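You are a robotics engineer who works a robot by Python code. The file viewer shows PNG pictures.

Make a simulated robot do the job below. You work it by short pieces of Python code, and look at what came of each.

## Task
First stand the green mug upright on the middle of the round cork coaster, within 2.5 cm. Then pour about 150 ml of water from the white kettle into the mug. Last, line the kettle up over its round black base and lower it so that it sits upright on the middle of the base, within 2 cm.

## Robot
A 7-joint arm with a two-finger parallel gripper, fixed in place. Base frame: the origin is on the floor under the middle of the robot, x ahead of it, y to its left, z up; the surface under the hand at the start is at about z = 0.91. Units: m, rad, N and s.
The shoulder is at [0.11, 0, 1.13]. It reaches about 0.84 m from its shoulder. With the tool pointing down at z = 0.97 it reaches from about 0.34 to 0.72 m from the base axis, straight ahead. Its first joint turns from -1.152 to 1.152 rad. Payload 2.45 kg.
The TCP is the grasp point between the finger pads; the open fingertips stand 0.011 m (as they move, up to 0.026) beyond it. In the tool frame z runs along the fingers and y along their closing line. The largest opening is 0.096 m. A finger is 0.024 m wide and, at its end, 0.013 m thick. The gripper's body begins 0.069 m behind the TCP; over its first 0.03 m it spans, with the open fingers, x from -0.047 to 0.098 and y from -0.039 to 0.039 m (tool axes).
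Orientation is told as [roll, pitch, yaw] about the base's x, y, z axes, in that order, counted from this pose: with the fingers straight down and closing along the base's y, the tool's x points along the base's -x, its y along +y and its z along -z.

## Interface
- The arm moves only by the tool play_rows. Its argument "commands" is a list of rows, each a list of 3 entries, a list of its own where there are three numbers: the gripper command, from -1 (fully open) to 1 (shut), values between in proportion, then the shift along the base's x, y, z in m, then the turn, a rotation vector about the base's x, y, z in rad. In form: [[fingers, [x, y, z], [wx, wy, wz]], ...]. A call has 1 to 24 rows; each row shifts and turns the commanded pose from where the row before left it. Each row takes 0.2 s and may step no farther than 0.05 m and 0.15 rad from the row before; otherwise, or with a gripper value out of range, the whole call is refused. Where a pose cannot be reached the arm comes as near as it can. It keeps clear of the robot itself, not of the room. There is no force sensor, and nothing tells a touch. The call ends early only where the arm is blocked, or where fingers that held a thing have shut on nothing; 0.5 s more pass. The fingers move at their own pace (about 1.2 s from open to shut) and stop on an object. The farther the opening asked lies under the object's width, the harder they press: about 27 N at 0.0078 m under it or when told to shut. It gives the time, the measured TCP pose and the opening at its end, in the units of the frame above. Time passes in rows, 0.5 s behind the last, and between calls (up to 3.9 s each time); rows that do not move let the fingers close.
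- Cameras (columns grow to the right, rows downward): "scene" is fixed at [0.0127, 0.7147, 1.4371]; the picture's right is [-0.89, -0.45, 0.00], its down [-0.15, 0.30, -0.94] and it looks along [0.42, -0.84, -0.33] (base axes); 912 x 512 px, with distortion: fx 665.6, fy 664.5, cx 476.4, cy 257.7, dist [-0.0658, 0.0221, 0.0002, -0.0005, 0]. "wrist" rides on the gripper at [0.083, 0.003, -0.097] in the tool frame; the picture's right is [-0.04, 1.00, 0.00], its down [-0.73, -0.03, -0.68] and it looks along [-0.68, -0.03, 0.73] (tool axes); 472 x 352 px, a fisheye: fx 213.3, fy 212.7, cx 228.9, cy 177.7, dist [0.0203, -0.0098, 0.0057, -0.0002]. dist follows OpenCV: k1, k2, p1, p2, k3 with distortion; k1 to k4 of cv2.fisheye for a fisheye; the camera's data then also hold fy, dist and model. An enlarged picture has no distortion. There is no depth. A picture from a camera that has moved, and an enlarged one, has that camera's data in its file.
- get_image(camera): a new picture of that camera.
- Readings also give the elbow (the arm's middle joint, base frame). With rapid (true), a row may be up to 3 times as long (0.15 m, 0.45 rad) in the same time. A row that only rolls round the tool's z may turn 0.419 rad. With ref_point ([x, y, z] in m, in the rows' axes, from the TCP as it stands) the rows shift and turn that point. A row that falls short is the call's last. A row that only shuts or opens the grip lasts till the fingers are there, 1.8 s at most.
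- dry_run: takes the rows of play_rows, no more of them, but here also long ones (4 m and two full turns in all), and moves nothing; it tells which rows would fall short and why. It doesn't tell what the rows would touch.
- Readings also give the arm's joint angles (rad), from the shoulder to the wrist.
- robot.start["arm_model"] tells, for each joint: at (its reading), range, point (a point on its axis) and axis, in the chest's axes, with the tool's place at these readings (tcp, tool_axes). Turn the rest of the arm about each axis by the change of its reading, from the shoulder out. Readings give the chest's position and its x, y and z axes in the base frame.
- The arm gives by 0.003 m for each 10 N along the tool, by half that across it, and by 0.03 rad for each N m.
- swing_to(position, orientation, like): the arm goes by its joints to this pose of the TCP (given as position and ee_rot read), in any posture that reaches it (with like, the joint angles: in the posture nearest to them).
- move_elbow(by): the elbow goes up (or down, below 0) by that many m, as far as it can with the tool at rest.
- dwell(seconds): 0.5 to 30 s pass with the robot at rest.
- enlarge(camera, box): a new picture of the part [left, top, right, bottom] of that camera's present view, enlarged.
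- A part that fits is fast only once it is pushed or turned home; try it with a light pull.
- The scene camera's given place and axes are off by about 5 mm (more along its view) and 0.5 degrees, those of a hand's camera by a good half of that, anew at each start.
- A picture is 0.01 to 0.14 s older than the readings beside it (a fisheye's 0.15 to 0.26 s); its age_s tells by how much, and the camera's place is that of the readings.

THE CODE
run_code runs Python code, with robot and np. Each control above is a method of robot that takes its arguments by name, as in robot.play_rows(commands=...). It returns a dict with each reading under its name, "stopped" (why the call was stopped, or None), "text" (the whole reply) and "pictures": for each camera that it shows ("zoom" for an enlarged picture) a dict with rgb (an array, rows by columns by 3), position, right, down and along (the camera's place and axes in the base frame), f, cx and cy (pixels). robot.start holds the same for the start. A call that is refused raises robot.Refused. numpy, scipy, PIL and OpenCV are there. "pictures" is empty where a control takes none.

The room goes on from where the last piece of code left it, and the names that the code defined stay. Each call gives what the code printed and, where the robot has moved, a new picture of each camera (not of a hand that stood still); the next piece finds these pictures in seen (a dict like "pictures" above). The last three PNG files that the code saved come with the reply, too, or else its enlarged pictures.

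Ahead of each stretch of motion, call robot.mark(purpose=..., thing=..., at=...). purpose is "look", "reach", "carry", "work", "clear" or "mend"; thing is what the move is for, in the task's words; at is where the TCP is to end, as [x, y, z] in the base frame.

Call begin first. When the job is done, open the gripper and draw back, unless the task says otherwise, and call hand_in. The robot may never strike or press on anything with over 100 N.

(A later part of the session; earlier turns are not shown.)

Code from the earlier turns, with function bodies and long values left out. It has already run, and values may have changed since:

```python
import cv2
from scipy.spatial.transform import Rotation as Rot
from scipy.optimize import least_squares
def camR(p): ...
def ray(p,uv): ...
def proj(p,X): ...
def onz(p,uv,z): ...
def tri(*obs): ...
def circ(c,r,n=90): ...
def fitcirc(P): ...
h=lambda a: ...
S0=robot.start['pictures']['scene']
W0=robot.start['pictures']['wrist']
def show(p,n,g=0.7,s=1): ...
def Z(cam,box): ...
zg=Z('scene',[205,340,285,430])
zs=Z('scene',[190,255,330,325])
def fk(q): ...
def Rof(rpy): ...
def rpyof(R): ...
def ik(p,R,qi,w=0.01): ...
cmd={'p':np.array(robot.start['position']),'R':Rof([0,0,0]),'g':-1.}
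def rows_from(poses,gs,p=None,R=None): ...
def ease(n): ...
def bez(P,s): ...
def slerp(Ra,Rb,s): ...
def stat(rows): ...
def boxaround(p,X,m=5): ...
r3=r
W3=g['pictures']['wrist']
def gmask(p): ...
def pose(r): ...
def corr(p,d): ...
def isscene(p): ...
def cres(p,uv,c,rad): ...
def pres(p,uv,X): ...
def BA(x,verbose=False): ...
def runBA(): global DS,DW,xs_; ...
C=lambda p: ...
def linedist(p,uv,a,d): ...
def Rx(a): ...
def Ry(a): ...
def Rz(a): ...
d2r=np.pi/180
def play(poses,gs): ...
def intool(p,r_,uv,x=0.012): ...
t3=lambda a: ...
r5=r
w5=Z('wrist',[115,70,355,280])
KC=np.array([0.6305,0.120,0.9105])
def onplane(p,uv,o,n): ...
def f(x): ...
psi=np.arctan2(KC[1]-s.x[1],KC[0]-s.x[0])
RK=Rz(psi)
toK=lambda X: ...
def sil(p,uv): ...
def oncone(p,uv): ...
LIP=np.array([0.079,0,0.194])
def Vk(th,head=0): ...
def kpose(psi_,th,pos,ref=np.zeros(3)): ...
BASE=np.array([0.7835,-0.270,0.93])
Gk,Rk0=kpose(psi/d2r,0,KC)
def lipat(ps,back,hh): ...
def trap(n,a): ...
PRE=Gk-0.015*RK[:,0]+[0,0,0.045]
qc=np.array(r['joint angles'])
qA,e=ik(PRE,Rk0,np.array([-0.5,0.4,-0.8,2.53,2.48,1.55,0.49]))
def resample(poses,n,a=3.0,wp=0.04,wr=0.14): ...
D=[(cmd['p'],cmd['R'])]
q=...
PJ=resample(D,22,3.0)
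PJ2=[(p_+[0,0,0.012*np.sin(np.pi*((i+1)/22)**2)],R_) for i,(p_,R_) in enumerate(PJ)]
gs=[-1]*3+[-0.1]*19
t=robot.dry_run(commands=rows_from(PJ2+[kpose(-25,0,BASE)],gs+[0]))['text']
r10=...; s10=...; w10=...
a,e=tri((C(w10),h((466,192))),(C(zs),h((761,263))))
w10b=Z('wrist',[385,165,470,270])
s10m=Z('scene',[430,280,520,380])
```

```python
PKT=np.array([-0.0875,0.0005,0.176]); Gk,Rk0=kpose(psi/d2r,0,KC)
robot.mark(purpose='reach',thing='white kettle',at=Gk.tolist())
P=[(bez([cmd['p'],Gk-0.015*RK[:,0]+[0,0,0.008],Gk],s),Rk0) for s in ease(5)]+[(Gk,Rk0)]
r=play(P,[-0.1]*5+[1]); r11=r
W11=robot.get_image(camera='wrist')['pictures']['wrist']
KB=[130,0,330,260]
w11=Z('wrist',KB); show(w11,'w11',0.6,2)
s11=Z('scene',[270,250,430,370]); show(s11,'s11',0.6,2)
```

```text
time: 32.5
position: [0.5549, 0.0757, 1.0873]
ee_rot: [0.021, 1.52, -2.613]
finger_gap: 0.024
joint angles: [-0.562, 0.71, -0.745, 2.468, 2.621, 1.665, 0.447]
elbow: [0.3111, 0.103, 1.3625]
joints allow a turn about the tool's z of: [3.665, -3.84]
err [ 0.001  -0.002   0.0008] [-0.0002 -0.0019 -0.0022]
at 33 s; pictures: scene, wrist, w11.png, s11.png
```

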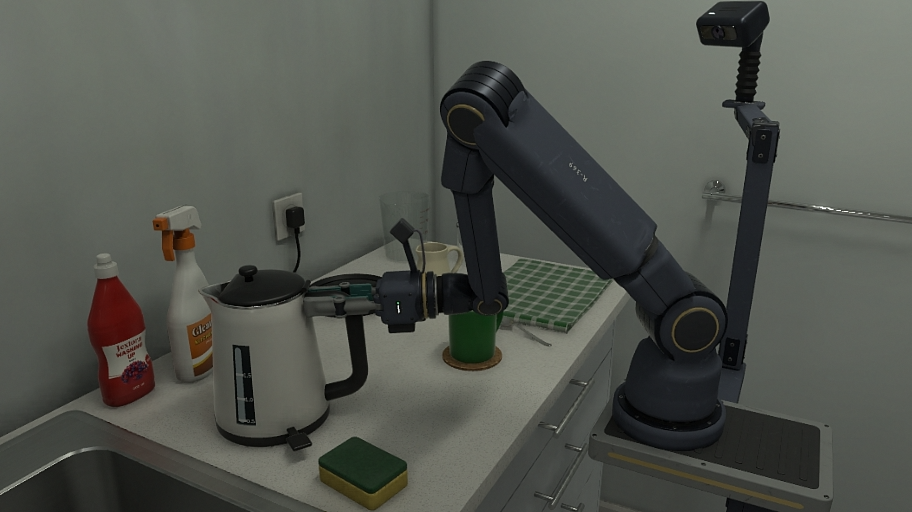

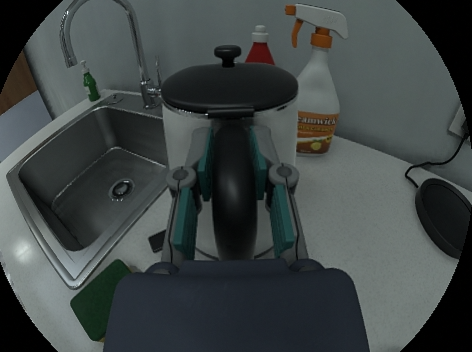

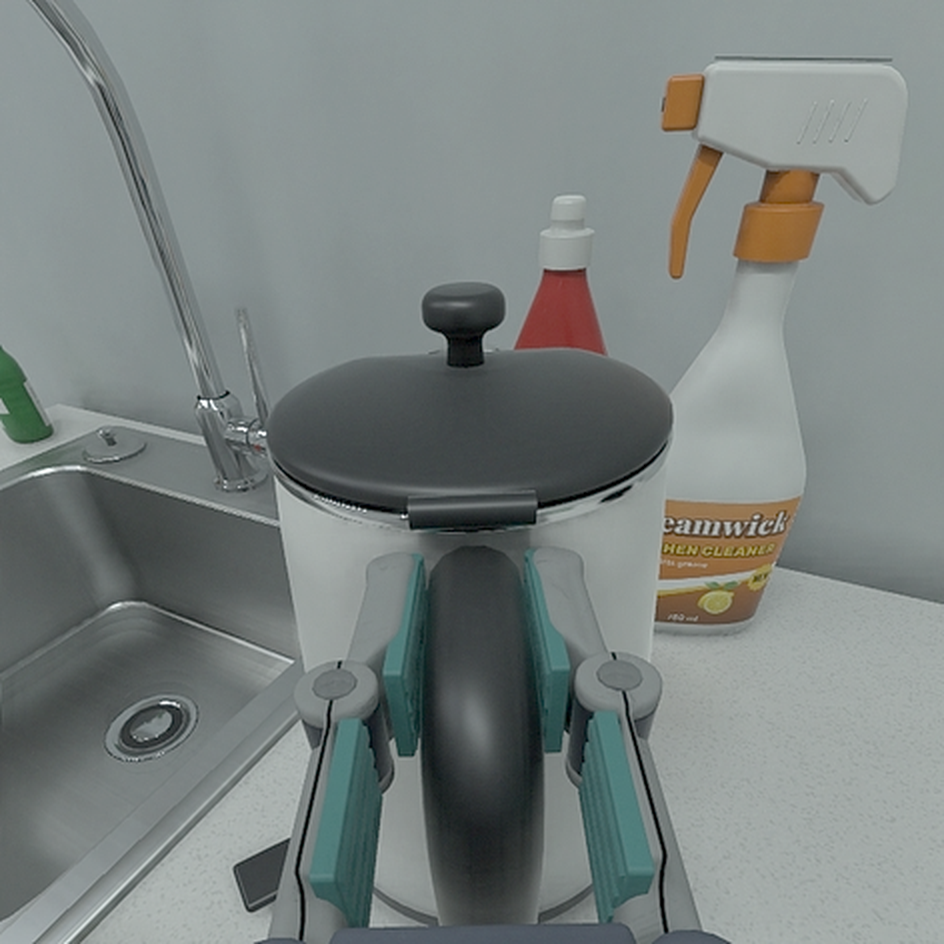

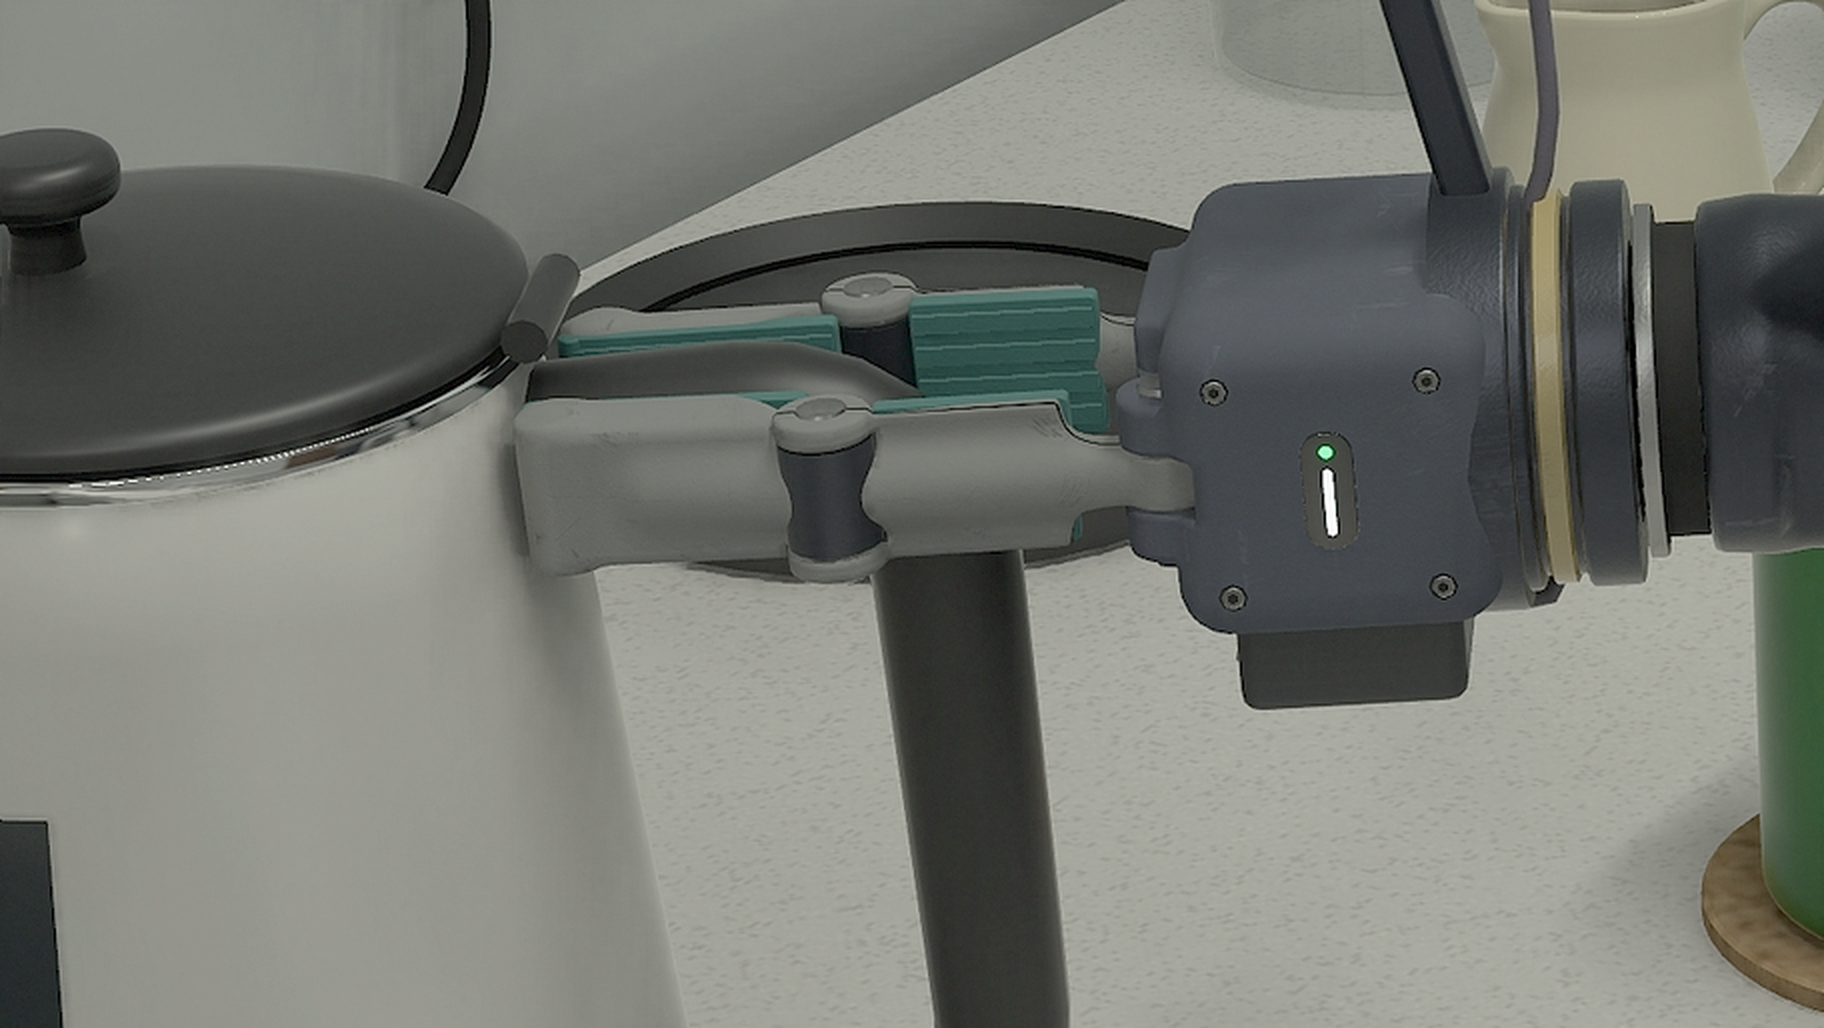

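```python
PSI=psi/d2r
P=[kpose(PSI,-2*s,KC+RK@PKT+[0,0,0.03*s],PKT) for s in ease(6)]
robot.mark(purpose='carry',thing='white kettle',at=P[-1][0].tolist())
r=play(P,1); r12=r
W12=robot.get_image(camera='wrist')['pictures']['wrist']
w12=Z('wrist',KB); show(w12,'w12',0.6,2)
s12=Z('scene',[185,230,430,460]); show(s12,'s12',0.6,2)
```

```text
time: 34.2
position: [0.5542, 0.0764, 1.1158]
ee_rot: [0.084, 1.545, -2.543]
finger_gap: 0.024
joint angles: [-0.585, 0.606, -0.784, 2.475, 2.574, 1.6, 0.456]
elbow: [0.2873, 0.0955, 1.3843]
joints allow a turn about the tool's z of: [2.793, -4.014]
err [ 0.0003 -0.0013 -0.0007] [-0.0059  0.0061  0.0048]
at 34 s; pictures: scene, wrist, w12.png, s12.png
```

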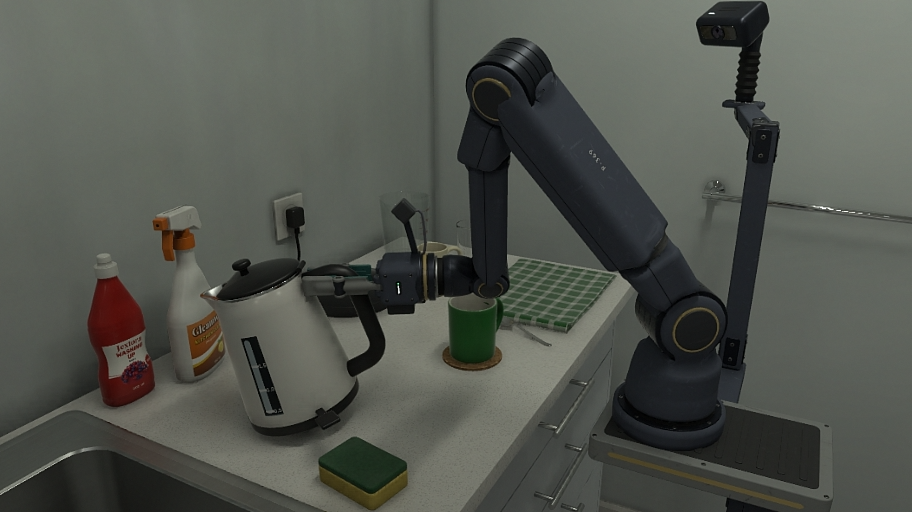

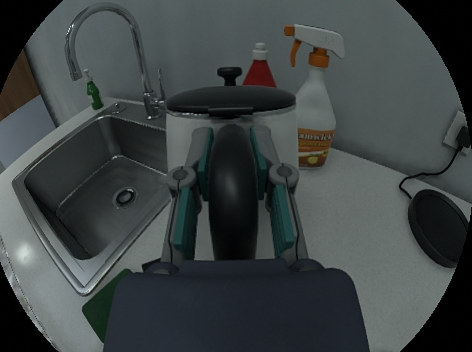

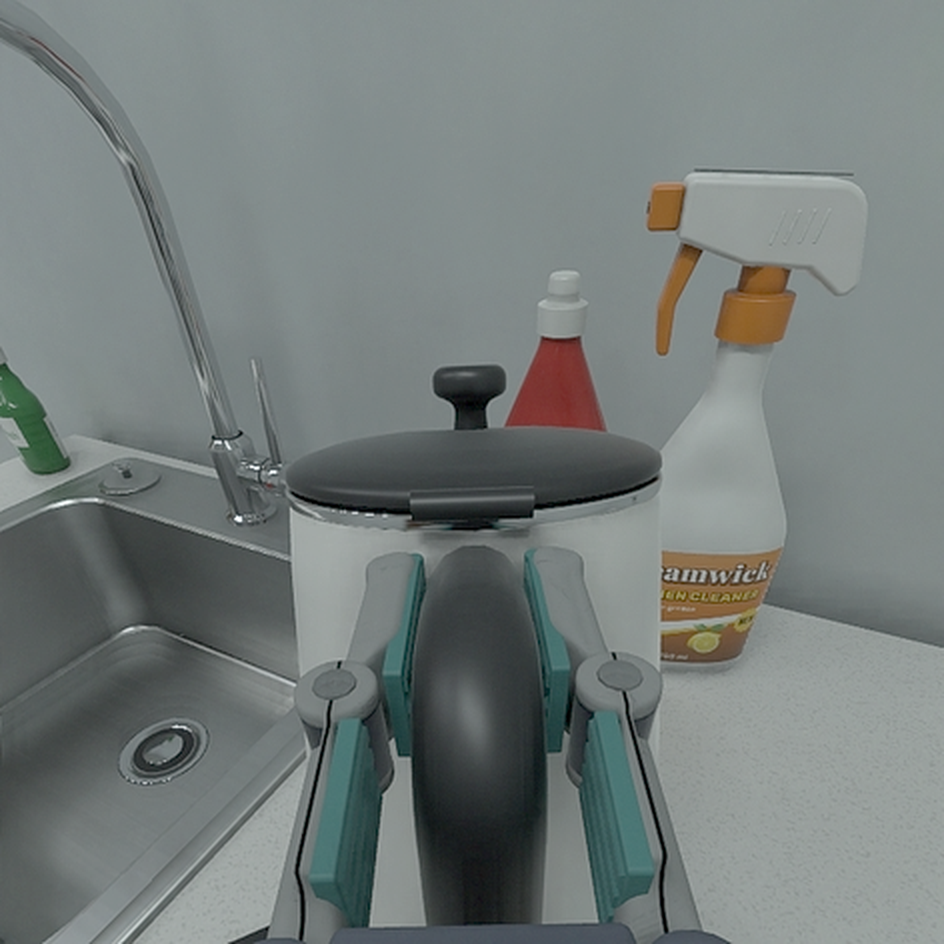

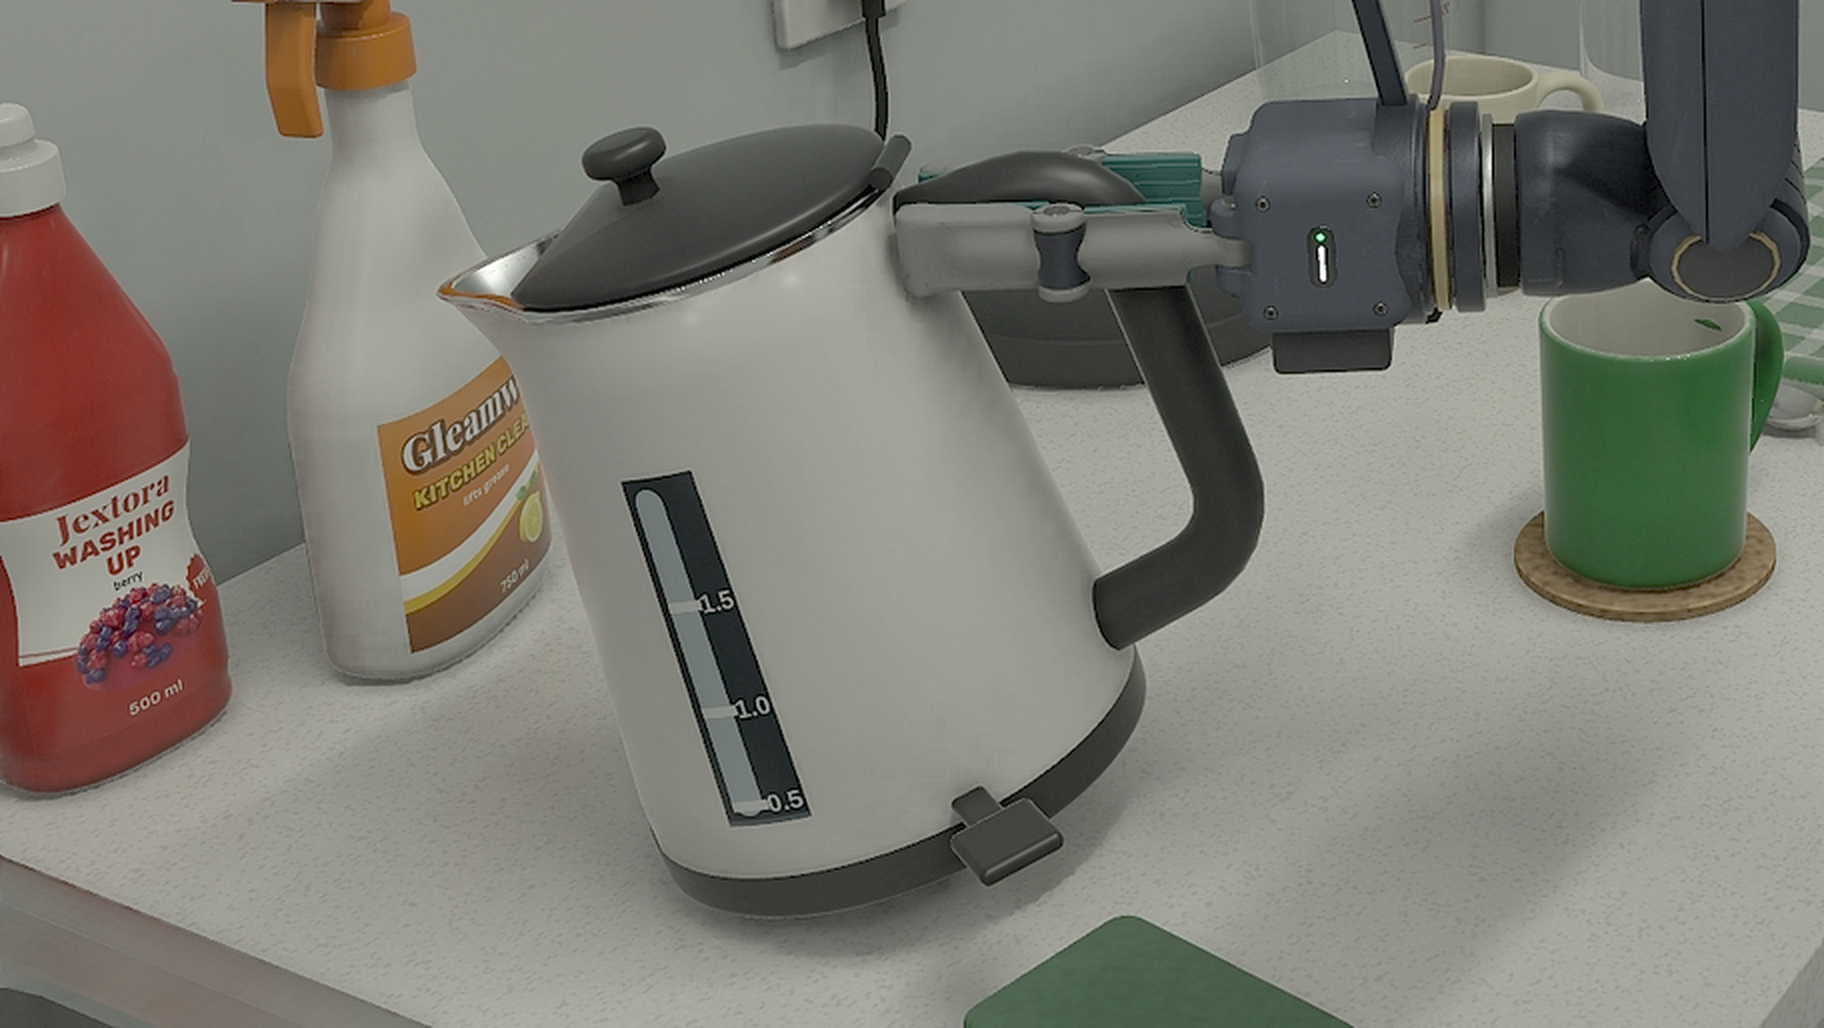

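```python
# reference features of the kettle in its own frame, from the pictures before the lift
GC=oncone(C(zg),h([(777,52),(968,68),(817,949),(1036,970)]))
FE={'g_tl':GC[0],'g_tr':GC[1],'g_bl':GC[2],'g_br':GC[3],'tip':np.array([0.0822,0,0.1933]),'knob':np.array([0.012,0.001,0.2218]),'hl':np.array([-0.0626,0.0147,0.1988]),'hr':np.array([-0.0624,-0.0134,0.1987])}
print(FE)
def fitK(obs,x0,wroll=0.02):
    def f(x):
        Rk=Rz(x[3])@Ry(x[4])@Rx(x[5])
        return np.concatenate([pres(C(p),uv,x[:3]+Rk@FE[k]) for p,k,uv in obs]+[[wroll*x[5]]])
    s=least_squares(f,x0); x=s.x; Rk=Rz(x[3])@Ry(x[4])@Rx(x[5])
    print('origin',x[:3],'heading,tilt,roll',x[3:]/d2r,'rms',np.sqrt((s.fun**2).mean()),'lowest',(x[:3]+circ([0,0,0],0.0775)@Rk.T)[:,2].min()); return x[:3],Rk
o,Rk=fitK([(s12,'g_tl',h((623,482))),(s12,'g_tr',h((691,470))),(s12,'g_bl',h((730,826))),(s12,'g_br',h((811,816))),(s12,'tip',h((439,293))),(s12,'knob',h((624,154))),(s12,'hl',h((881,178))),
 (w12,'knob',h((470,384))),(w12,'hl',h((411,505))),(w12,'hr',h((535,501)))],np.r_[KC,psi,0.2,0])
o0,Rk0_=fitK([(zg,'g_tl',h((777,52))),(zg,'g_bl',h((817,949))),(zs,'tip',h((107,527))),(s11,'hl',h((526,341))),
 (w11,'knob',h((463,308))),(w11,'hl',h((409,512))),(w11,'hr',h((537,508)))],np.r_[KC,psi,0.,0])
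print('tcp in K',Rk.T@(np.array(r12['position'])-o))
zg2=Z('scene',[235,365,315,445]); show(zg2,'zg2',0.6,2)
```

```text
{'g_tl': array([0.0238, 0.0615, 0.1447]), 'g_tr': array([0.0015, 0.066 , 0.1446]), 'g_bl': array([0.029 , 0.0714, 0.0341]), 'g_br': array([0.0025, 0.077 , 0.0342]), 'tip': array([0.0822, 0.    , 0.1933]), 'knob': array([0.012 , 0.001 , 0.2218]), 'hl': array([-0.0626,  0.0147,  0.1988]), 'hr': array([-0.0624, -0.0134,  0.1987])}
origin [0.5903 0.0962 0.9293] heading,tilt,roll [28.6959 14.5376 -0.3035] rms 0.00029368470378502635 lowest 0.9098611494671842
origin [0.6313 0.1198 0.9102] heading,tilt,roll [29.6243 -0.0608  0.0766] rms 0.00017937544280709685 lowest 0.9100686301069895
tcp in K [-0.0866 -0.0009  0.1702]
at 34 s; pictures: zg2.png
```

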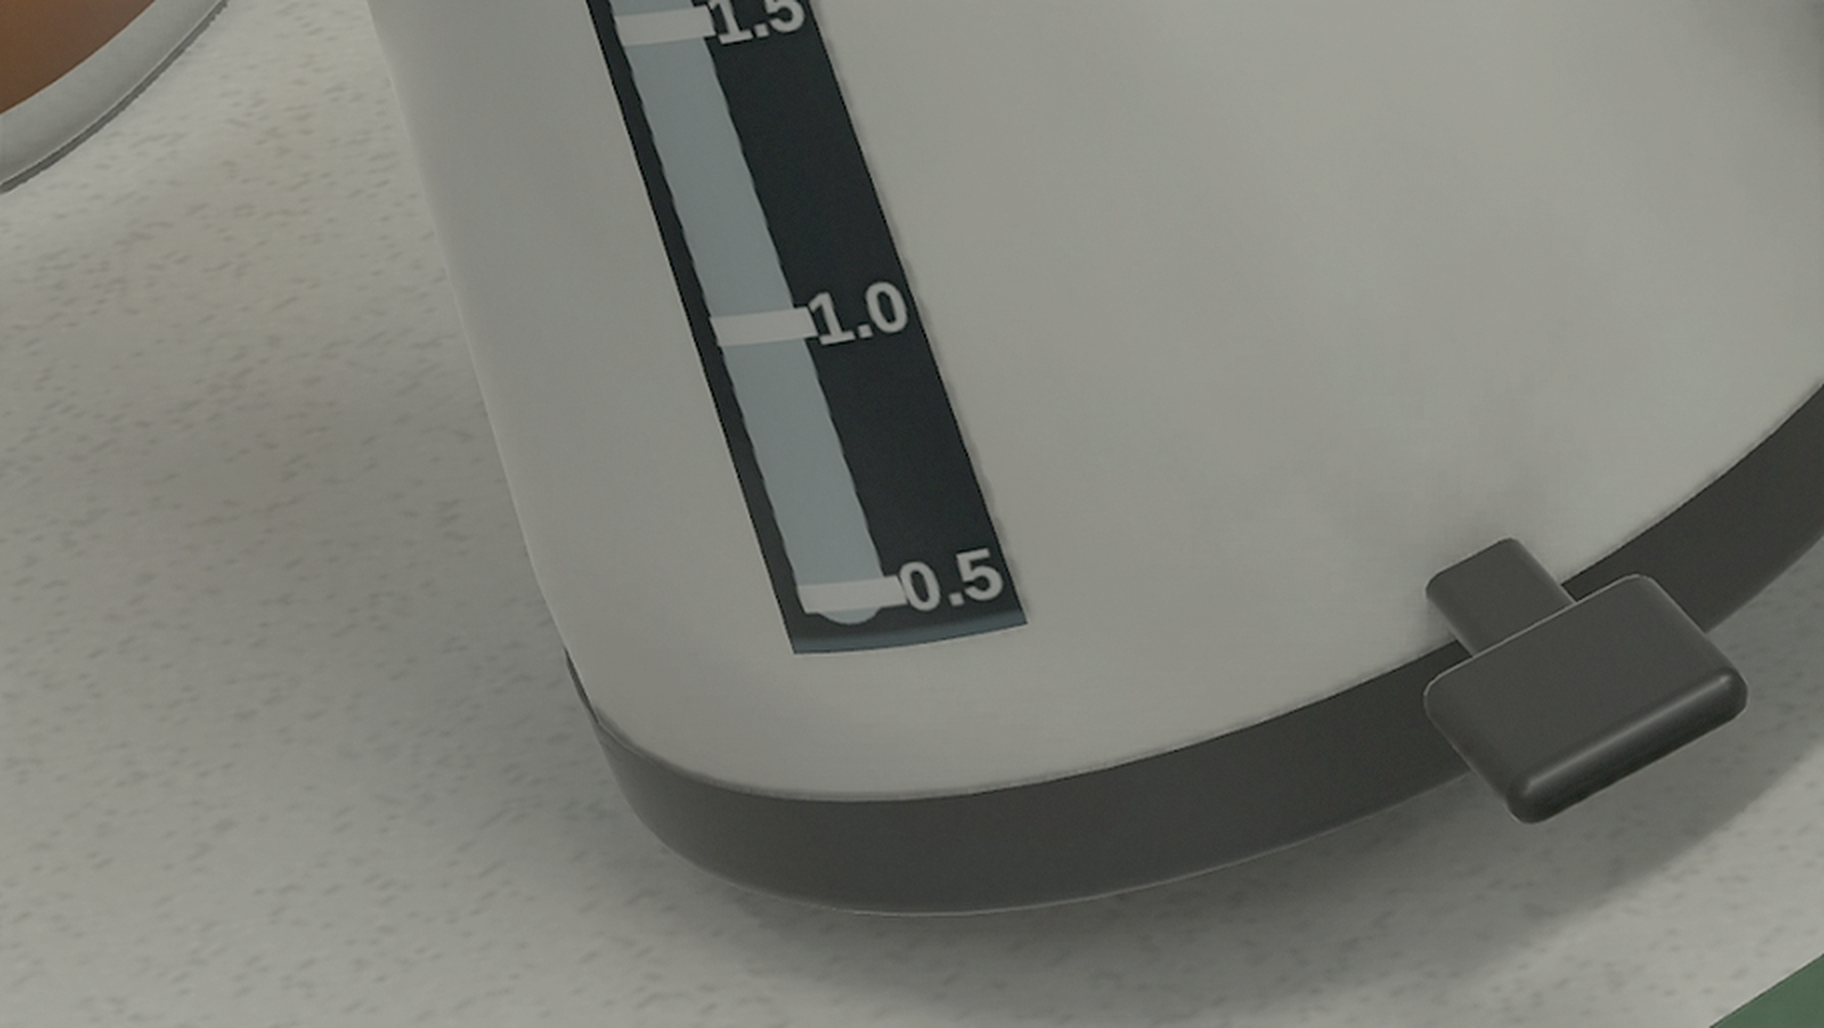

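```python
print('g24 distal',intool(w11,r11,h([(420,556),(402,672),(528,553),(553,668)])))
print('g24 prox',intool(w11,r11,h([(360,722),(336,878),(595,714),(626,870)])))
print('g24 pins',intool(w11,r11,h([(335,684),(619,677)]),0.015))
print('g53 prox',intool(w10,r10,h([(192,622),(214,850),(779,604),(760,836)])))
print('g53 pins',intool(w10,r10,h([(141,574),(829,553)]),0.015))
print('g77 pins',intool(w5,r5,h([(87,518),(829,495)]),0.015))
print('g16 prox',intool(W3,r3,t3([(592,567),(560,730),(803,562),(838,725)])),intool(W3,r3,t3([(566,520),(826,513)]),0.015))
F=o+Rk@[0.0775,0,0]; print('front edge',F)
H2=35.
KC2=np.r_[F[:2]-0.0775*np.array([np.cos(H2*d2r),np.sin(H2*d2r)]),0.9102]; print(KC2)
# side grasp: tool z = -y(kettle), tool x = up along the bar
RKS=Ry(3.3*d2r)@np.array([[0,-1,0],[0,0,-1],[1.,0,0]]); print(np.linalg.det(RKS)); PKS=np.array([-0.123,-0.047,0.137])
def spose(psi_,th,pos,ref=np.zeros(3)):
    Rk=Rz(psi_*d2r)@Ry(th*d2r); return np.array(pos)+Rk@(PKS-ref),Rk@RKS
q=np.array(r['joint angles']); q,e=ik(*kpose(H2,0,KC2),q); print('set down',q,e)
q=np.array([-0.5,0.6,0,2.2,1.6,-1.5,2.1])
for nm,ps in (('pre',spose(H2,0,KC2,np.array([0,-0.09,0]))),('grasp',spose(H2,0,KC2)),('lift',spose(H2,0,KC2+[0,0,0.1])),('mid',spose(12,30,[0.57,-0.04,1.2],LIP)),('60',spose(-8,60,lipat(-8,0.012,0.06),LIP)),('69',spose(-8,69,lipat(-8,0.012,0.035),LIP)),('76',spose(-8,76,lipat(-8,0.012,0.03),LIP)),('away',spose(-15,20,[0.65,-0.2,1.22],LIP)),('base',spose(-10,0,BASE)),('out',spose(-10,0,BASE,np.array([0,-0.1,0])))):
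    q,e=ik(*ps,q); print(nm,ps[0],q.round(2),round(e,4),fk(q)[2][5],fk(q)[2][3])
```

```text
g24 distal [[ 0.012  -0.0131  0.0244]
 [ 0.012  -0.0138 -0.0179]
 [ 0.012   0.0126  0.024 ]
 [ 0.012   0.014  -0.0181]]
g24 prox [[ 0.012  -0.0198 -0.0305]
 [ 0.012  -0.019  -0.0592]
 [ 0.012   0.0197 -0.0302]
 [ 0.012   0.0191 -0.0589]]
g24 pins [[ 0.015  -0.0246 -0.024 ]
 [ 0.015   0.0243 -0.0244]]
g53 prox [[ 0.012  -0.0324 -0.0312]
 [ 0.012  -0.0238 -0.0591]
 [ 0.012   0.0325 -0.031 ]
 [ 0.012   0.0237 -0.0588]]
g53 pins [[ 0.015  -0.0386 -0.0263]
 [ 0.015   0.0386 -0.0262]]
g77 pins [[ 0.015  -0.0507 -0.0316]
 [ 0.015   0.051  -0.0315]]
g16 prox [[ 0.012  -0.0161 -0.0308]
 [ 0.012  -0.0174 -0.059 ]
 [ 0.012   0.0157 -0.0311]
 [ 0.012   0.0168 -0.0592]] [[ 0.015  -0.0207 -0.0232]
 [ 0.015   0.0202 -0.0234]]
front edge [0.6561 0.1322 0.9099]
[0.5926 0.0877 0.9102]
0.9999999999999996
set down [-0.3867  0.7454 -0.825   2.4955  2.3184  1.8628  0.4054] 0.0001109163908323788
pre [0.4672 0.0524 1.0472] [-0.73  0.79  0.06  2.18  1.72 -1.64  2.92] 0.0002 [0.343  0.2298 1.0472] [0.2949 0.1674 1.3356]
grasp [ 0.5188 -0.0213  1.0472] [-0.56  0.79 -0.07  2.19  1.48 -1.51  2.93] 0.0001 [0.3946 0.1561 1.0472] [0.3214 0.1315 1.336 ]
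lift [ 0.5188 -0.0213  1.1472] [-0.57  0.47 -0.08  2.23  1.48 -1.49  2.64] 0.0001 [0.3946 0.1561 1.1472] [0.2552 0.0907 1.4035]
mid [ 0.3808 -0.1283  1.2516] [-0.5  -0.03 -0.15  2.43  1.67 -1.67  1.82] 0.0002 [0.3358 0.0836 1.2516] [0.1277 0.0057 1.4516]
60 [ 0.2927 -0.1939  1.2174] [-0.37 -0.   -0.28  2.56  1.77 -1.7   1.47] 0.0001 [0.3228 0.0206 1.2174] [0.137 0.003 1.451]
69 [ 0.3172 -0.1974  1.2142] [-0.35  0.08 -0.29  2.49  1.75 -1.66  1.31] 0.0 [0.3473 0.0171 1.2141] [0.1611 0.0109 1.4479]
76 [ 0.3384 -0.2004  1.2232] [-0.34  0.1  -0.3   2.41  1.73 -1.65  1.13] 0.0 [0.3686 0.0141 1.2232] [0.1696 0.0129 1.4464]
away [ 0.4357 -0.1912  1.2355] [-0.32  0.4  -0.34  1.94  1.85 -1.68  1.91] 0.0001 [0.4917 0.018  1.2356] [0.2541 0.0392 1.4158]
base [ 0.6542 -0.2949  1.067 ] [ 0.03  1.3  -0.3   0.83  1.85 -1.48  2.03] 0.0006 [ 0.6916 -0.0816  1.0671] [ 0.4275 -0.0156  1.1906]
out [ 0.6716 -0.1964  1.067 ] [-0.11  1.35 -0.26  0.69  1.9  -1.66  1.96] 0.0001 [0.7091 0.0169 1.067 ] [0.4296 0.0294 1.1724]
at 34 s; pictures: none, as the robot has not moved
```

```python
PIV=np.array([-0.0627,0,0.177]); FE0=np.array([0.0775,0,0])
def Rtool(hd,pitch): return Rz(hd*d2r)@Ry(pitch*d2r)@np.array([[0,0,1.],[0,-1,0],[1,0,0]])
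def downpath(H2,n=8):
    tip=lambda hd,th:F+Rz(hd*d2r)@Ry(th*d2r)@(PIV-FE0)
    off=cmd['p']+0.025*cmd['R'][:,2]-tip(PSI,14.54); out=[]
    for s in ease(n):
        hd=PSI+(H2-PSI)*s; R_=Rtool(hd,1+2*s); out.append((tip(hd,14.54*(1-s))+off*[1,1,1-s]-0.025*R_[:,2],R_))
    return out,off
for H2 in (33,35,37,40):
    Pd,off=downpath(H2); KC2=np.r_[F[:2]-0.0775*np.array([np.cos(H2*d2r),np.sin(H2*d2r)]),0.9102]
    Gn=KC2+Rz(H2*d2r)@[-0.093,0,0.139]
    print(H2,off,Pd[-1][0],Gn,robot.dry_run(commands=rows_from(Pd+[(Gn,Rtool(H2,4)),(Gn+[0,0,0.03],Rtool(H2,0))],1))['text'],ik(Gn,Rtool(H2,4),np.array(r['joint angles']))[0])
```

```text
33 [-0.0007  0.0023 -0.0003] [0.5168 0.0445 1.0882] [0.5131 0.0393 1.0492] every row is in reach [-0.3623  0.877  -0.7496  2.5196  2.4173  1.9477  0.3439]
35 [-0.0007  0.0023 -0.0003] [0.5201 0.0397 1.0882] [0.5164 0.0344 1.0492] every row is in reach [-0.3349  0.887  -0.764   2.4822  2.3593  1.9564  0.3494]
37 [-0.0007  0.0023 -0.0003] [0.5235 0.0351 1.0882] [0.5199 0.0296 1.0492] every row is in reach [-0.3093  0.8976 -0.7762  2.4427  2.3065  1.965   0.3569]
40 [-0.0007  0.0023 -0.0003] [0.5288 0.0283 1.0882] [0.5255 0.0226 1.0492] every row is in reach [-0.2738  0.9147 -0.7912  2.3799  2.236   1.978   0.3715]
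at 34 s; pictures: scene, wrist
```

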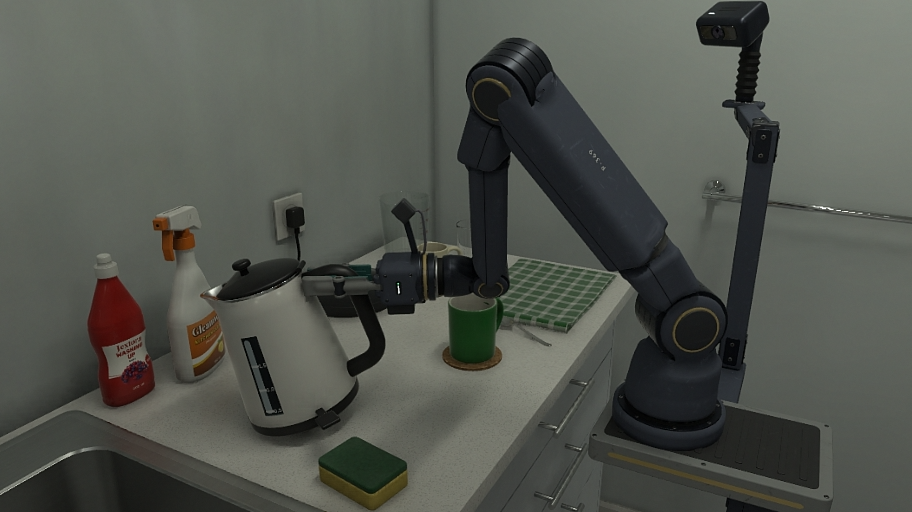

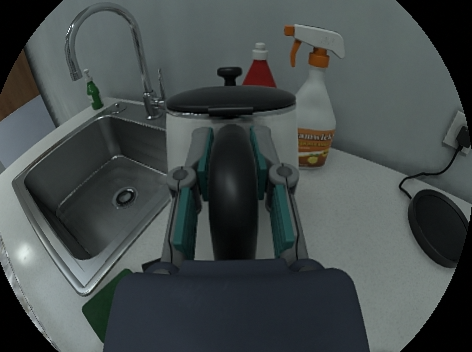

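```python
H2=34.
Pd,off=downpath(H2); KC2=np.r_[F[:2]-0.0775*np.array([np.cos(H2*d2r),np.sin(H2*d2r)]),0.9102]
SP=onz(C(S0),[(318,462),(353,436),(407,464),(370,494)],0.94); print('sponge',SP,onz(C(W0),[(240,112),(265,116),(273,80),(246,76)],0.94))
LV=toK(np.array([[0.5163,0.1722,0.9314],[0.5274,0.1936,0.9337]])); lv=KC2+LV@Rz(H2*d2r).T; print('lever',LV,lv)
dmin=min(-cv2.pointPolygonTest((SP[:,:2]*1000).astype(np.float32),(float(a[0]*1000),float(a[1]*1000)),True) for a in lv); print(dmin)
if dmin>15:
    robot.mark(purpose='mend',thing='white kettle',at=Pd[-1][0].tolist())
    r=play(Pd+[Pd[-1]],[1]*8+[0.1]); r13=r
    W13=robot.get_image(camera='wrist')['pictures']['wrist']
    w13=Z('wrist',KB); show(w13,'w13',0.6,2)
    s13=Z('scene',[215,240,460,460]); show(s13,'s13',0.6,2)
```

```text
sponge [[0.4782 0.2071 0.94  ]
 [0.4731 0.1434 0.94  ]
 [0.3808 0.161  0.94  ]
 [0.3888 0.2266 0.94  ]] [[0.4698 0.1417 0.94  ]
 [0.4824 0.2057 0.94  ]
 [0.3853 0.2208 0.94  ]
 [0.3755 0.1572 0.94  ]]
lever [[-0.0742  0.1013  0.0209]
 [-0.0541  0.1146  0.0232]] [[0.4737 0.1313 0.9311]
 [0.4829 0.1536 0.9334]]
9.007572081011395
at 34 s; pictures: none, as the robot has not moved
```

```python
H2=42.
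Pd,off=downpath(H2,9); KC2=np.r_[F[:2]-0.0775*np.array([np.cos(H2*d2r),np.sin(H2*d2r)]),0.9102]
lv=KC2+LV@Rz(H2*d2r).T; print('lever',lv)
dmin=min(-cv2.pointPolygonTest((SP[:,:2]*1000).astype(np.float32),(float(a[0]*1000),float(a[1]*1000)),True) for a in lv); print(dmin)
Gn=KC2+Rz(H2*d2r)@[-0.093,0,0.139]
t=robot.dry_run(commands=rows_from(Pd+[(Gn,Rtool(H2,4))],1))['text']; print(t)
qq=ik(Gn,Rtool(H2,4),np.array(r['joint angles']))[0]; print(qq,fk(qq)[2][5])
if dmin>14 and 'every row' in t:
    robot.mark(purpose='mend',thing='white kettle',at=Pd[-1][0].tolist())
    r=play(Pd+[Pd[-1]],[1]*9+[0.15]); r13=r
    W13=robot.get_image(camera='wrist')['pictures']['wrist']
    w13=Z('wrist',KB); show(w13,'w13',0.6,2)
    s13=Z('scene',[215,240,460,460]); show(s13,'s13',0.6,2)
```

```text
lever [[0.4756 0.106  0.9311]
 [0.4816 0.1293 0.9334]]
16.471766839889774
every row is in reach
[-0.252   0.9269 -0.7993  2.3359  2.1945  1.9872  0.3832] [ 0.3688 -0.1264  1.0643]
time: 36.9
position: [0.5313, 0.0223, 1.0892]
ee_rot: [0.003, 1.517, -2.408]
finger_gap: 0.0407
joint angles: [-0.206, 0.726, -0.731, 2.358, 2.114, 1.831, 0.393]
elbow: [0.339, 0.0283, 1.3584]
joints allow a turn about the tool's z of: [2.793, -3.491]
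err [-0.0013 -0.0017  0.001 ] [-0.0011  0.001  -0.0024]
at 37 s; pictures: scene, wrist, w13.png, s13.png
```

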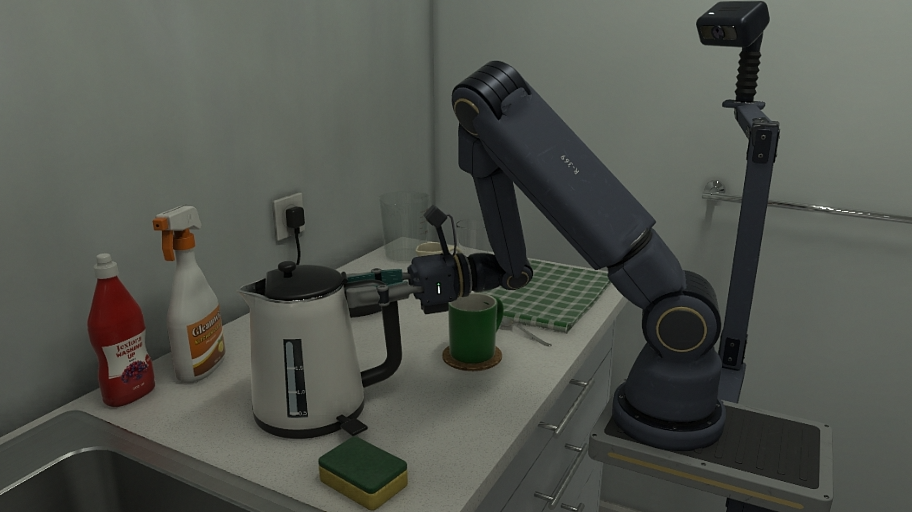

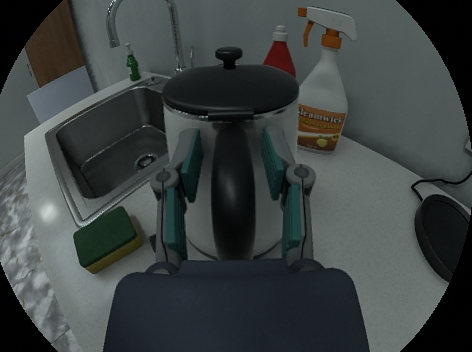

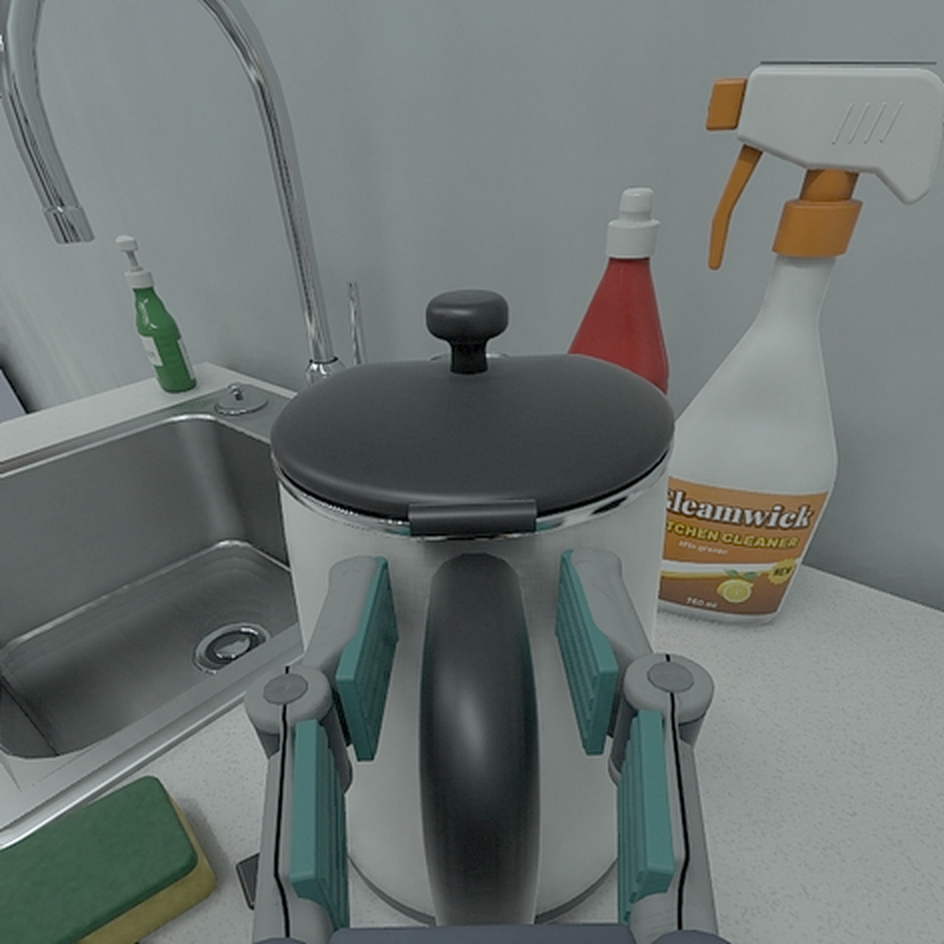

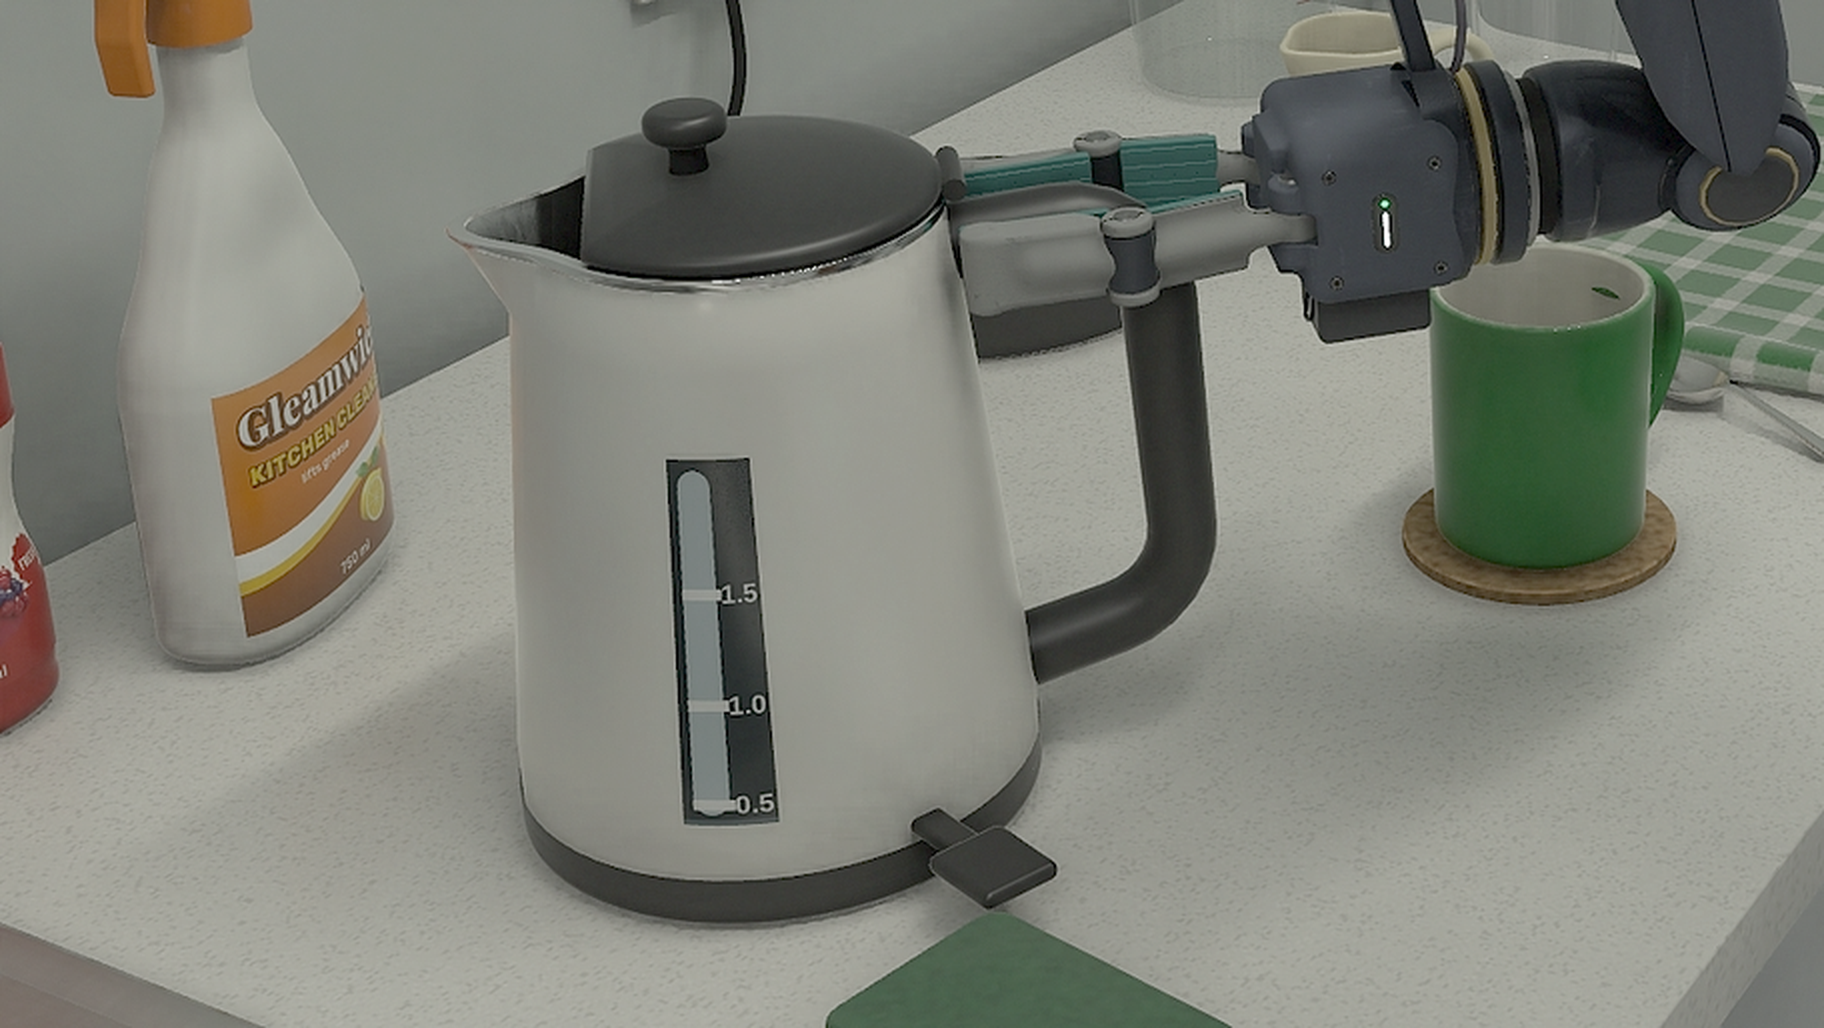

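```python
o,Rk=fitK([(s13,'g_tl',h((666,460))),(s13,'g_tr',h((749,458))),(s13,'g_bl',h((684,824))),(s13,'g_br',h((779,822))),(s13,'tip',h((446,232))),(s13,'knob',h((684,125))),(s13,'hl',h((956,190))),
 (w13,'knob',h((467,316))),(w13,'hl',h((409,520))),(w13,'hr',h((536,516)))],np.r_[KC2,H2*d2r,0.,0])
tK=lambda X:(X-o)@Rk
print('tcp',tK(np.array(r13['position'])),'cmd',tK(cmd['p']))
print('pins now',tK(tri((C(w13),h((287,688))),(C(s13),h((1127,215))))[0]),tK(tri((C(w13),h((669,677))),(C(s13),h((1097,137))))[0]))
print('loop now',tK(onplane(C(s13),h([(1124,320),(1136,420),(1148,520),(1197,290),(1206,400)]),o,Rk[:,1])))
t0=lambda X:(X-o0)@Rk0_
print('pins s11',t0(onplane(C(s11),h([(821,408)]),o0+0.0245*Rk0_[:,1],Rk0_[:,1])),t0(onplane(C(s11),h([(868,287)]),o0-0.0245*Rk0_[:,1],Rk0_[:,1])))
print('pad s11',t0(onplane(C(s11),h([(559,343),(838,321)]),o0-0.012*Rk0_[:,1],Rk0_[:,1])),t0(onplane(C(s11),h([(910,302),(1098,292)]),o0-0.019*Rk0_[:,1],Rk0_[:,1])))
print('loop s11',t0(onplane(C(s11),h([(873,580),(903,800),(934,1020),(1023,552),(1046,790),(596,575),(640,800),(685,1020)]),o0,Rk0_[:,1])))
```

```text
origin [0.5984 0.0798 0.91  ] heading,tilt,roll [41.2479  0.1712 -0.2087] rms 0.0003776368316354553 lowest 0.9096193121862598
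tcp [-0.0889  0.0003  0.179 ] cmd [-0.0868  0.0007  0.1779]
pins now [-0.1101  0.033   0.1936] [-0.1093 -0.0338  0.1936]
loop now [[-0.1114  0.      0.1456]
 [-0.1136 -0.      0.1113]
 [-0.1159 -0.      0.0762]
 [-0.1342 -0.      0.1532]
 [-0.1357 -0.      0.1156]]
pins s11 [[-0.1081  0.0245  0.1911]] [[-0.1089 -0.0245  0.1917]]
pad s11 [[-0.0617 -0.012   0.1878]
 [-0.1058 -0.012   0.1908]] [[-0.1162 -0.019   0.1911]
 [-0.1462 -0.019   0.1924]]
loop s11 [[-0.1105 -0.      0.1512]
 [-0.1131 -0.      0.1122]
 [-0.1159 -0.      0.0722]
 [-0.1344 -0.      0.1556]
 [-0.1361 -0.      0.1136]
 [-0.0671 -0.      0.1529]
 [-0.0711  0.      0.1131]
 [-0.0756 -0.      0.0731]]
at 37 s; pictures: none, as the robot has not moved
```

```python
H3=41.4
Gn=cmd['p']+Rz(H3*d2r)@[-0.0050,0.0,-0.036]; Rn=Rtool(H3,4.5)
P=[(bez([cmd['p'],cmd['p']+Rz(H3*d2r)@[-0.005,0,-0.012],Gn],s),slerp(cmd['R'],Rn,s)) for s in ease(4)]+[(Gn,Rn)]
t=robot.dry_run(commands=rows_from(P,1))['text']; print(t)
if 'every row' in t:
    robot.mark(purpose='mend',thing='white kettle',at=Gn.tolist())
    r=play(P,[0.15]*4+[1]); r14=r
    W14=robot.get_image(camera='wrist')['pictures']['wrist']
    w14=Z('wrist',KB); show(w14,'w14',0.6,2)
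    s14=Z('scene',[320,260,470,370]); show(s14,'s14',0.6,2)
    s14k=Z('scene',[215,240,460,460])
```

```text
every row is in reach
time: 39.2
position: [0.528, 0.0209, 1.0529]
ee_rot: [0.011, 1.496, -2.407]
finger_gap: 0.0069
joint angles: [-0.04, 0.778, -0.538, 2.354, 2.091, 1.78, 0.25]
elbow: [0.3531, -0.0028, 1.3426]
joints allow a turn about the tool's z of: [2.793, -3.316]
err [-0.0009  0.0002  0.0007] [ 0.0019 -0.0034  0.0011]
at 39 s; pictures: scene, wrist, w14.png, s14.png
```

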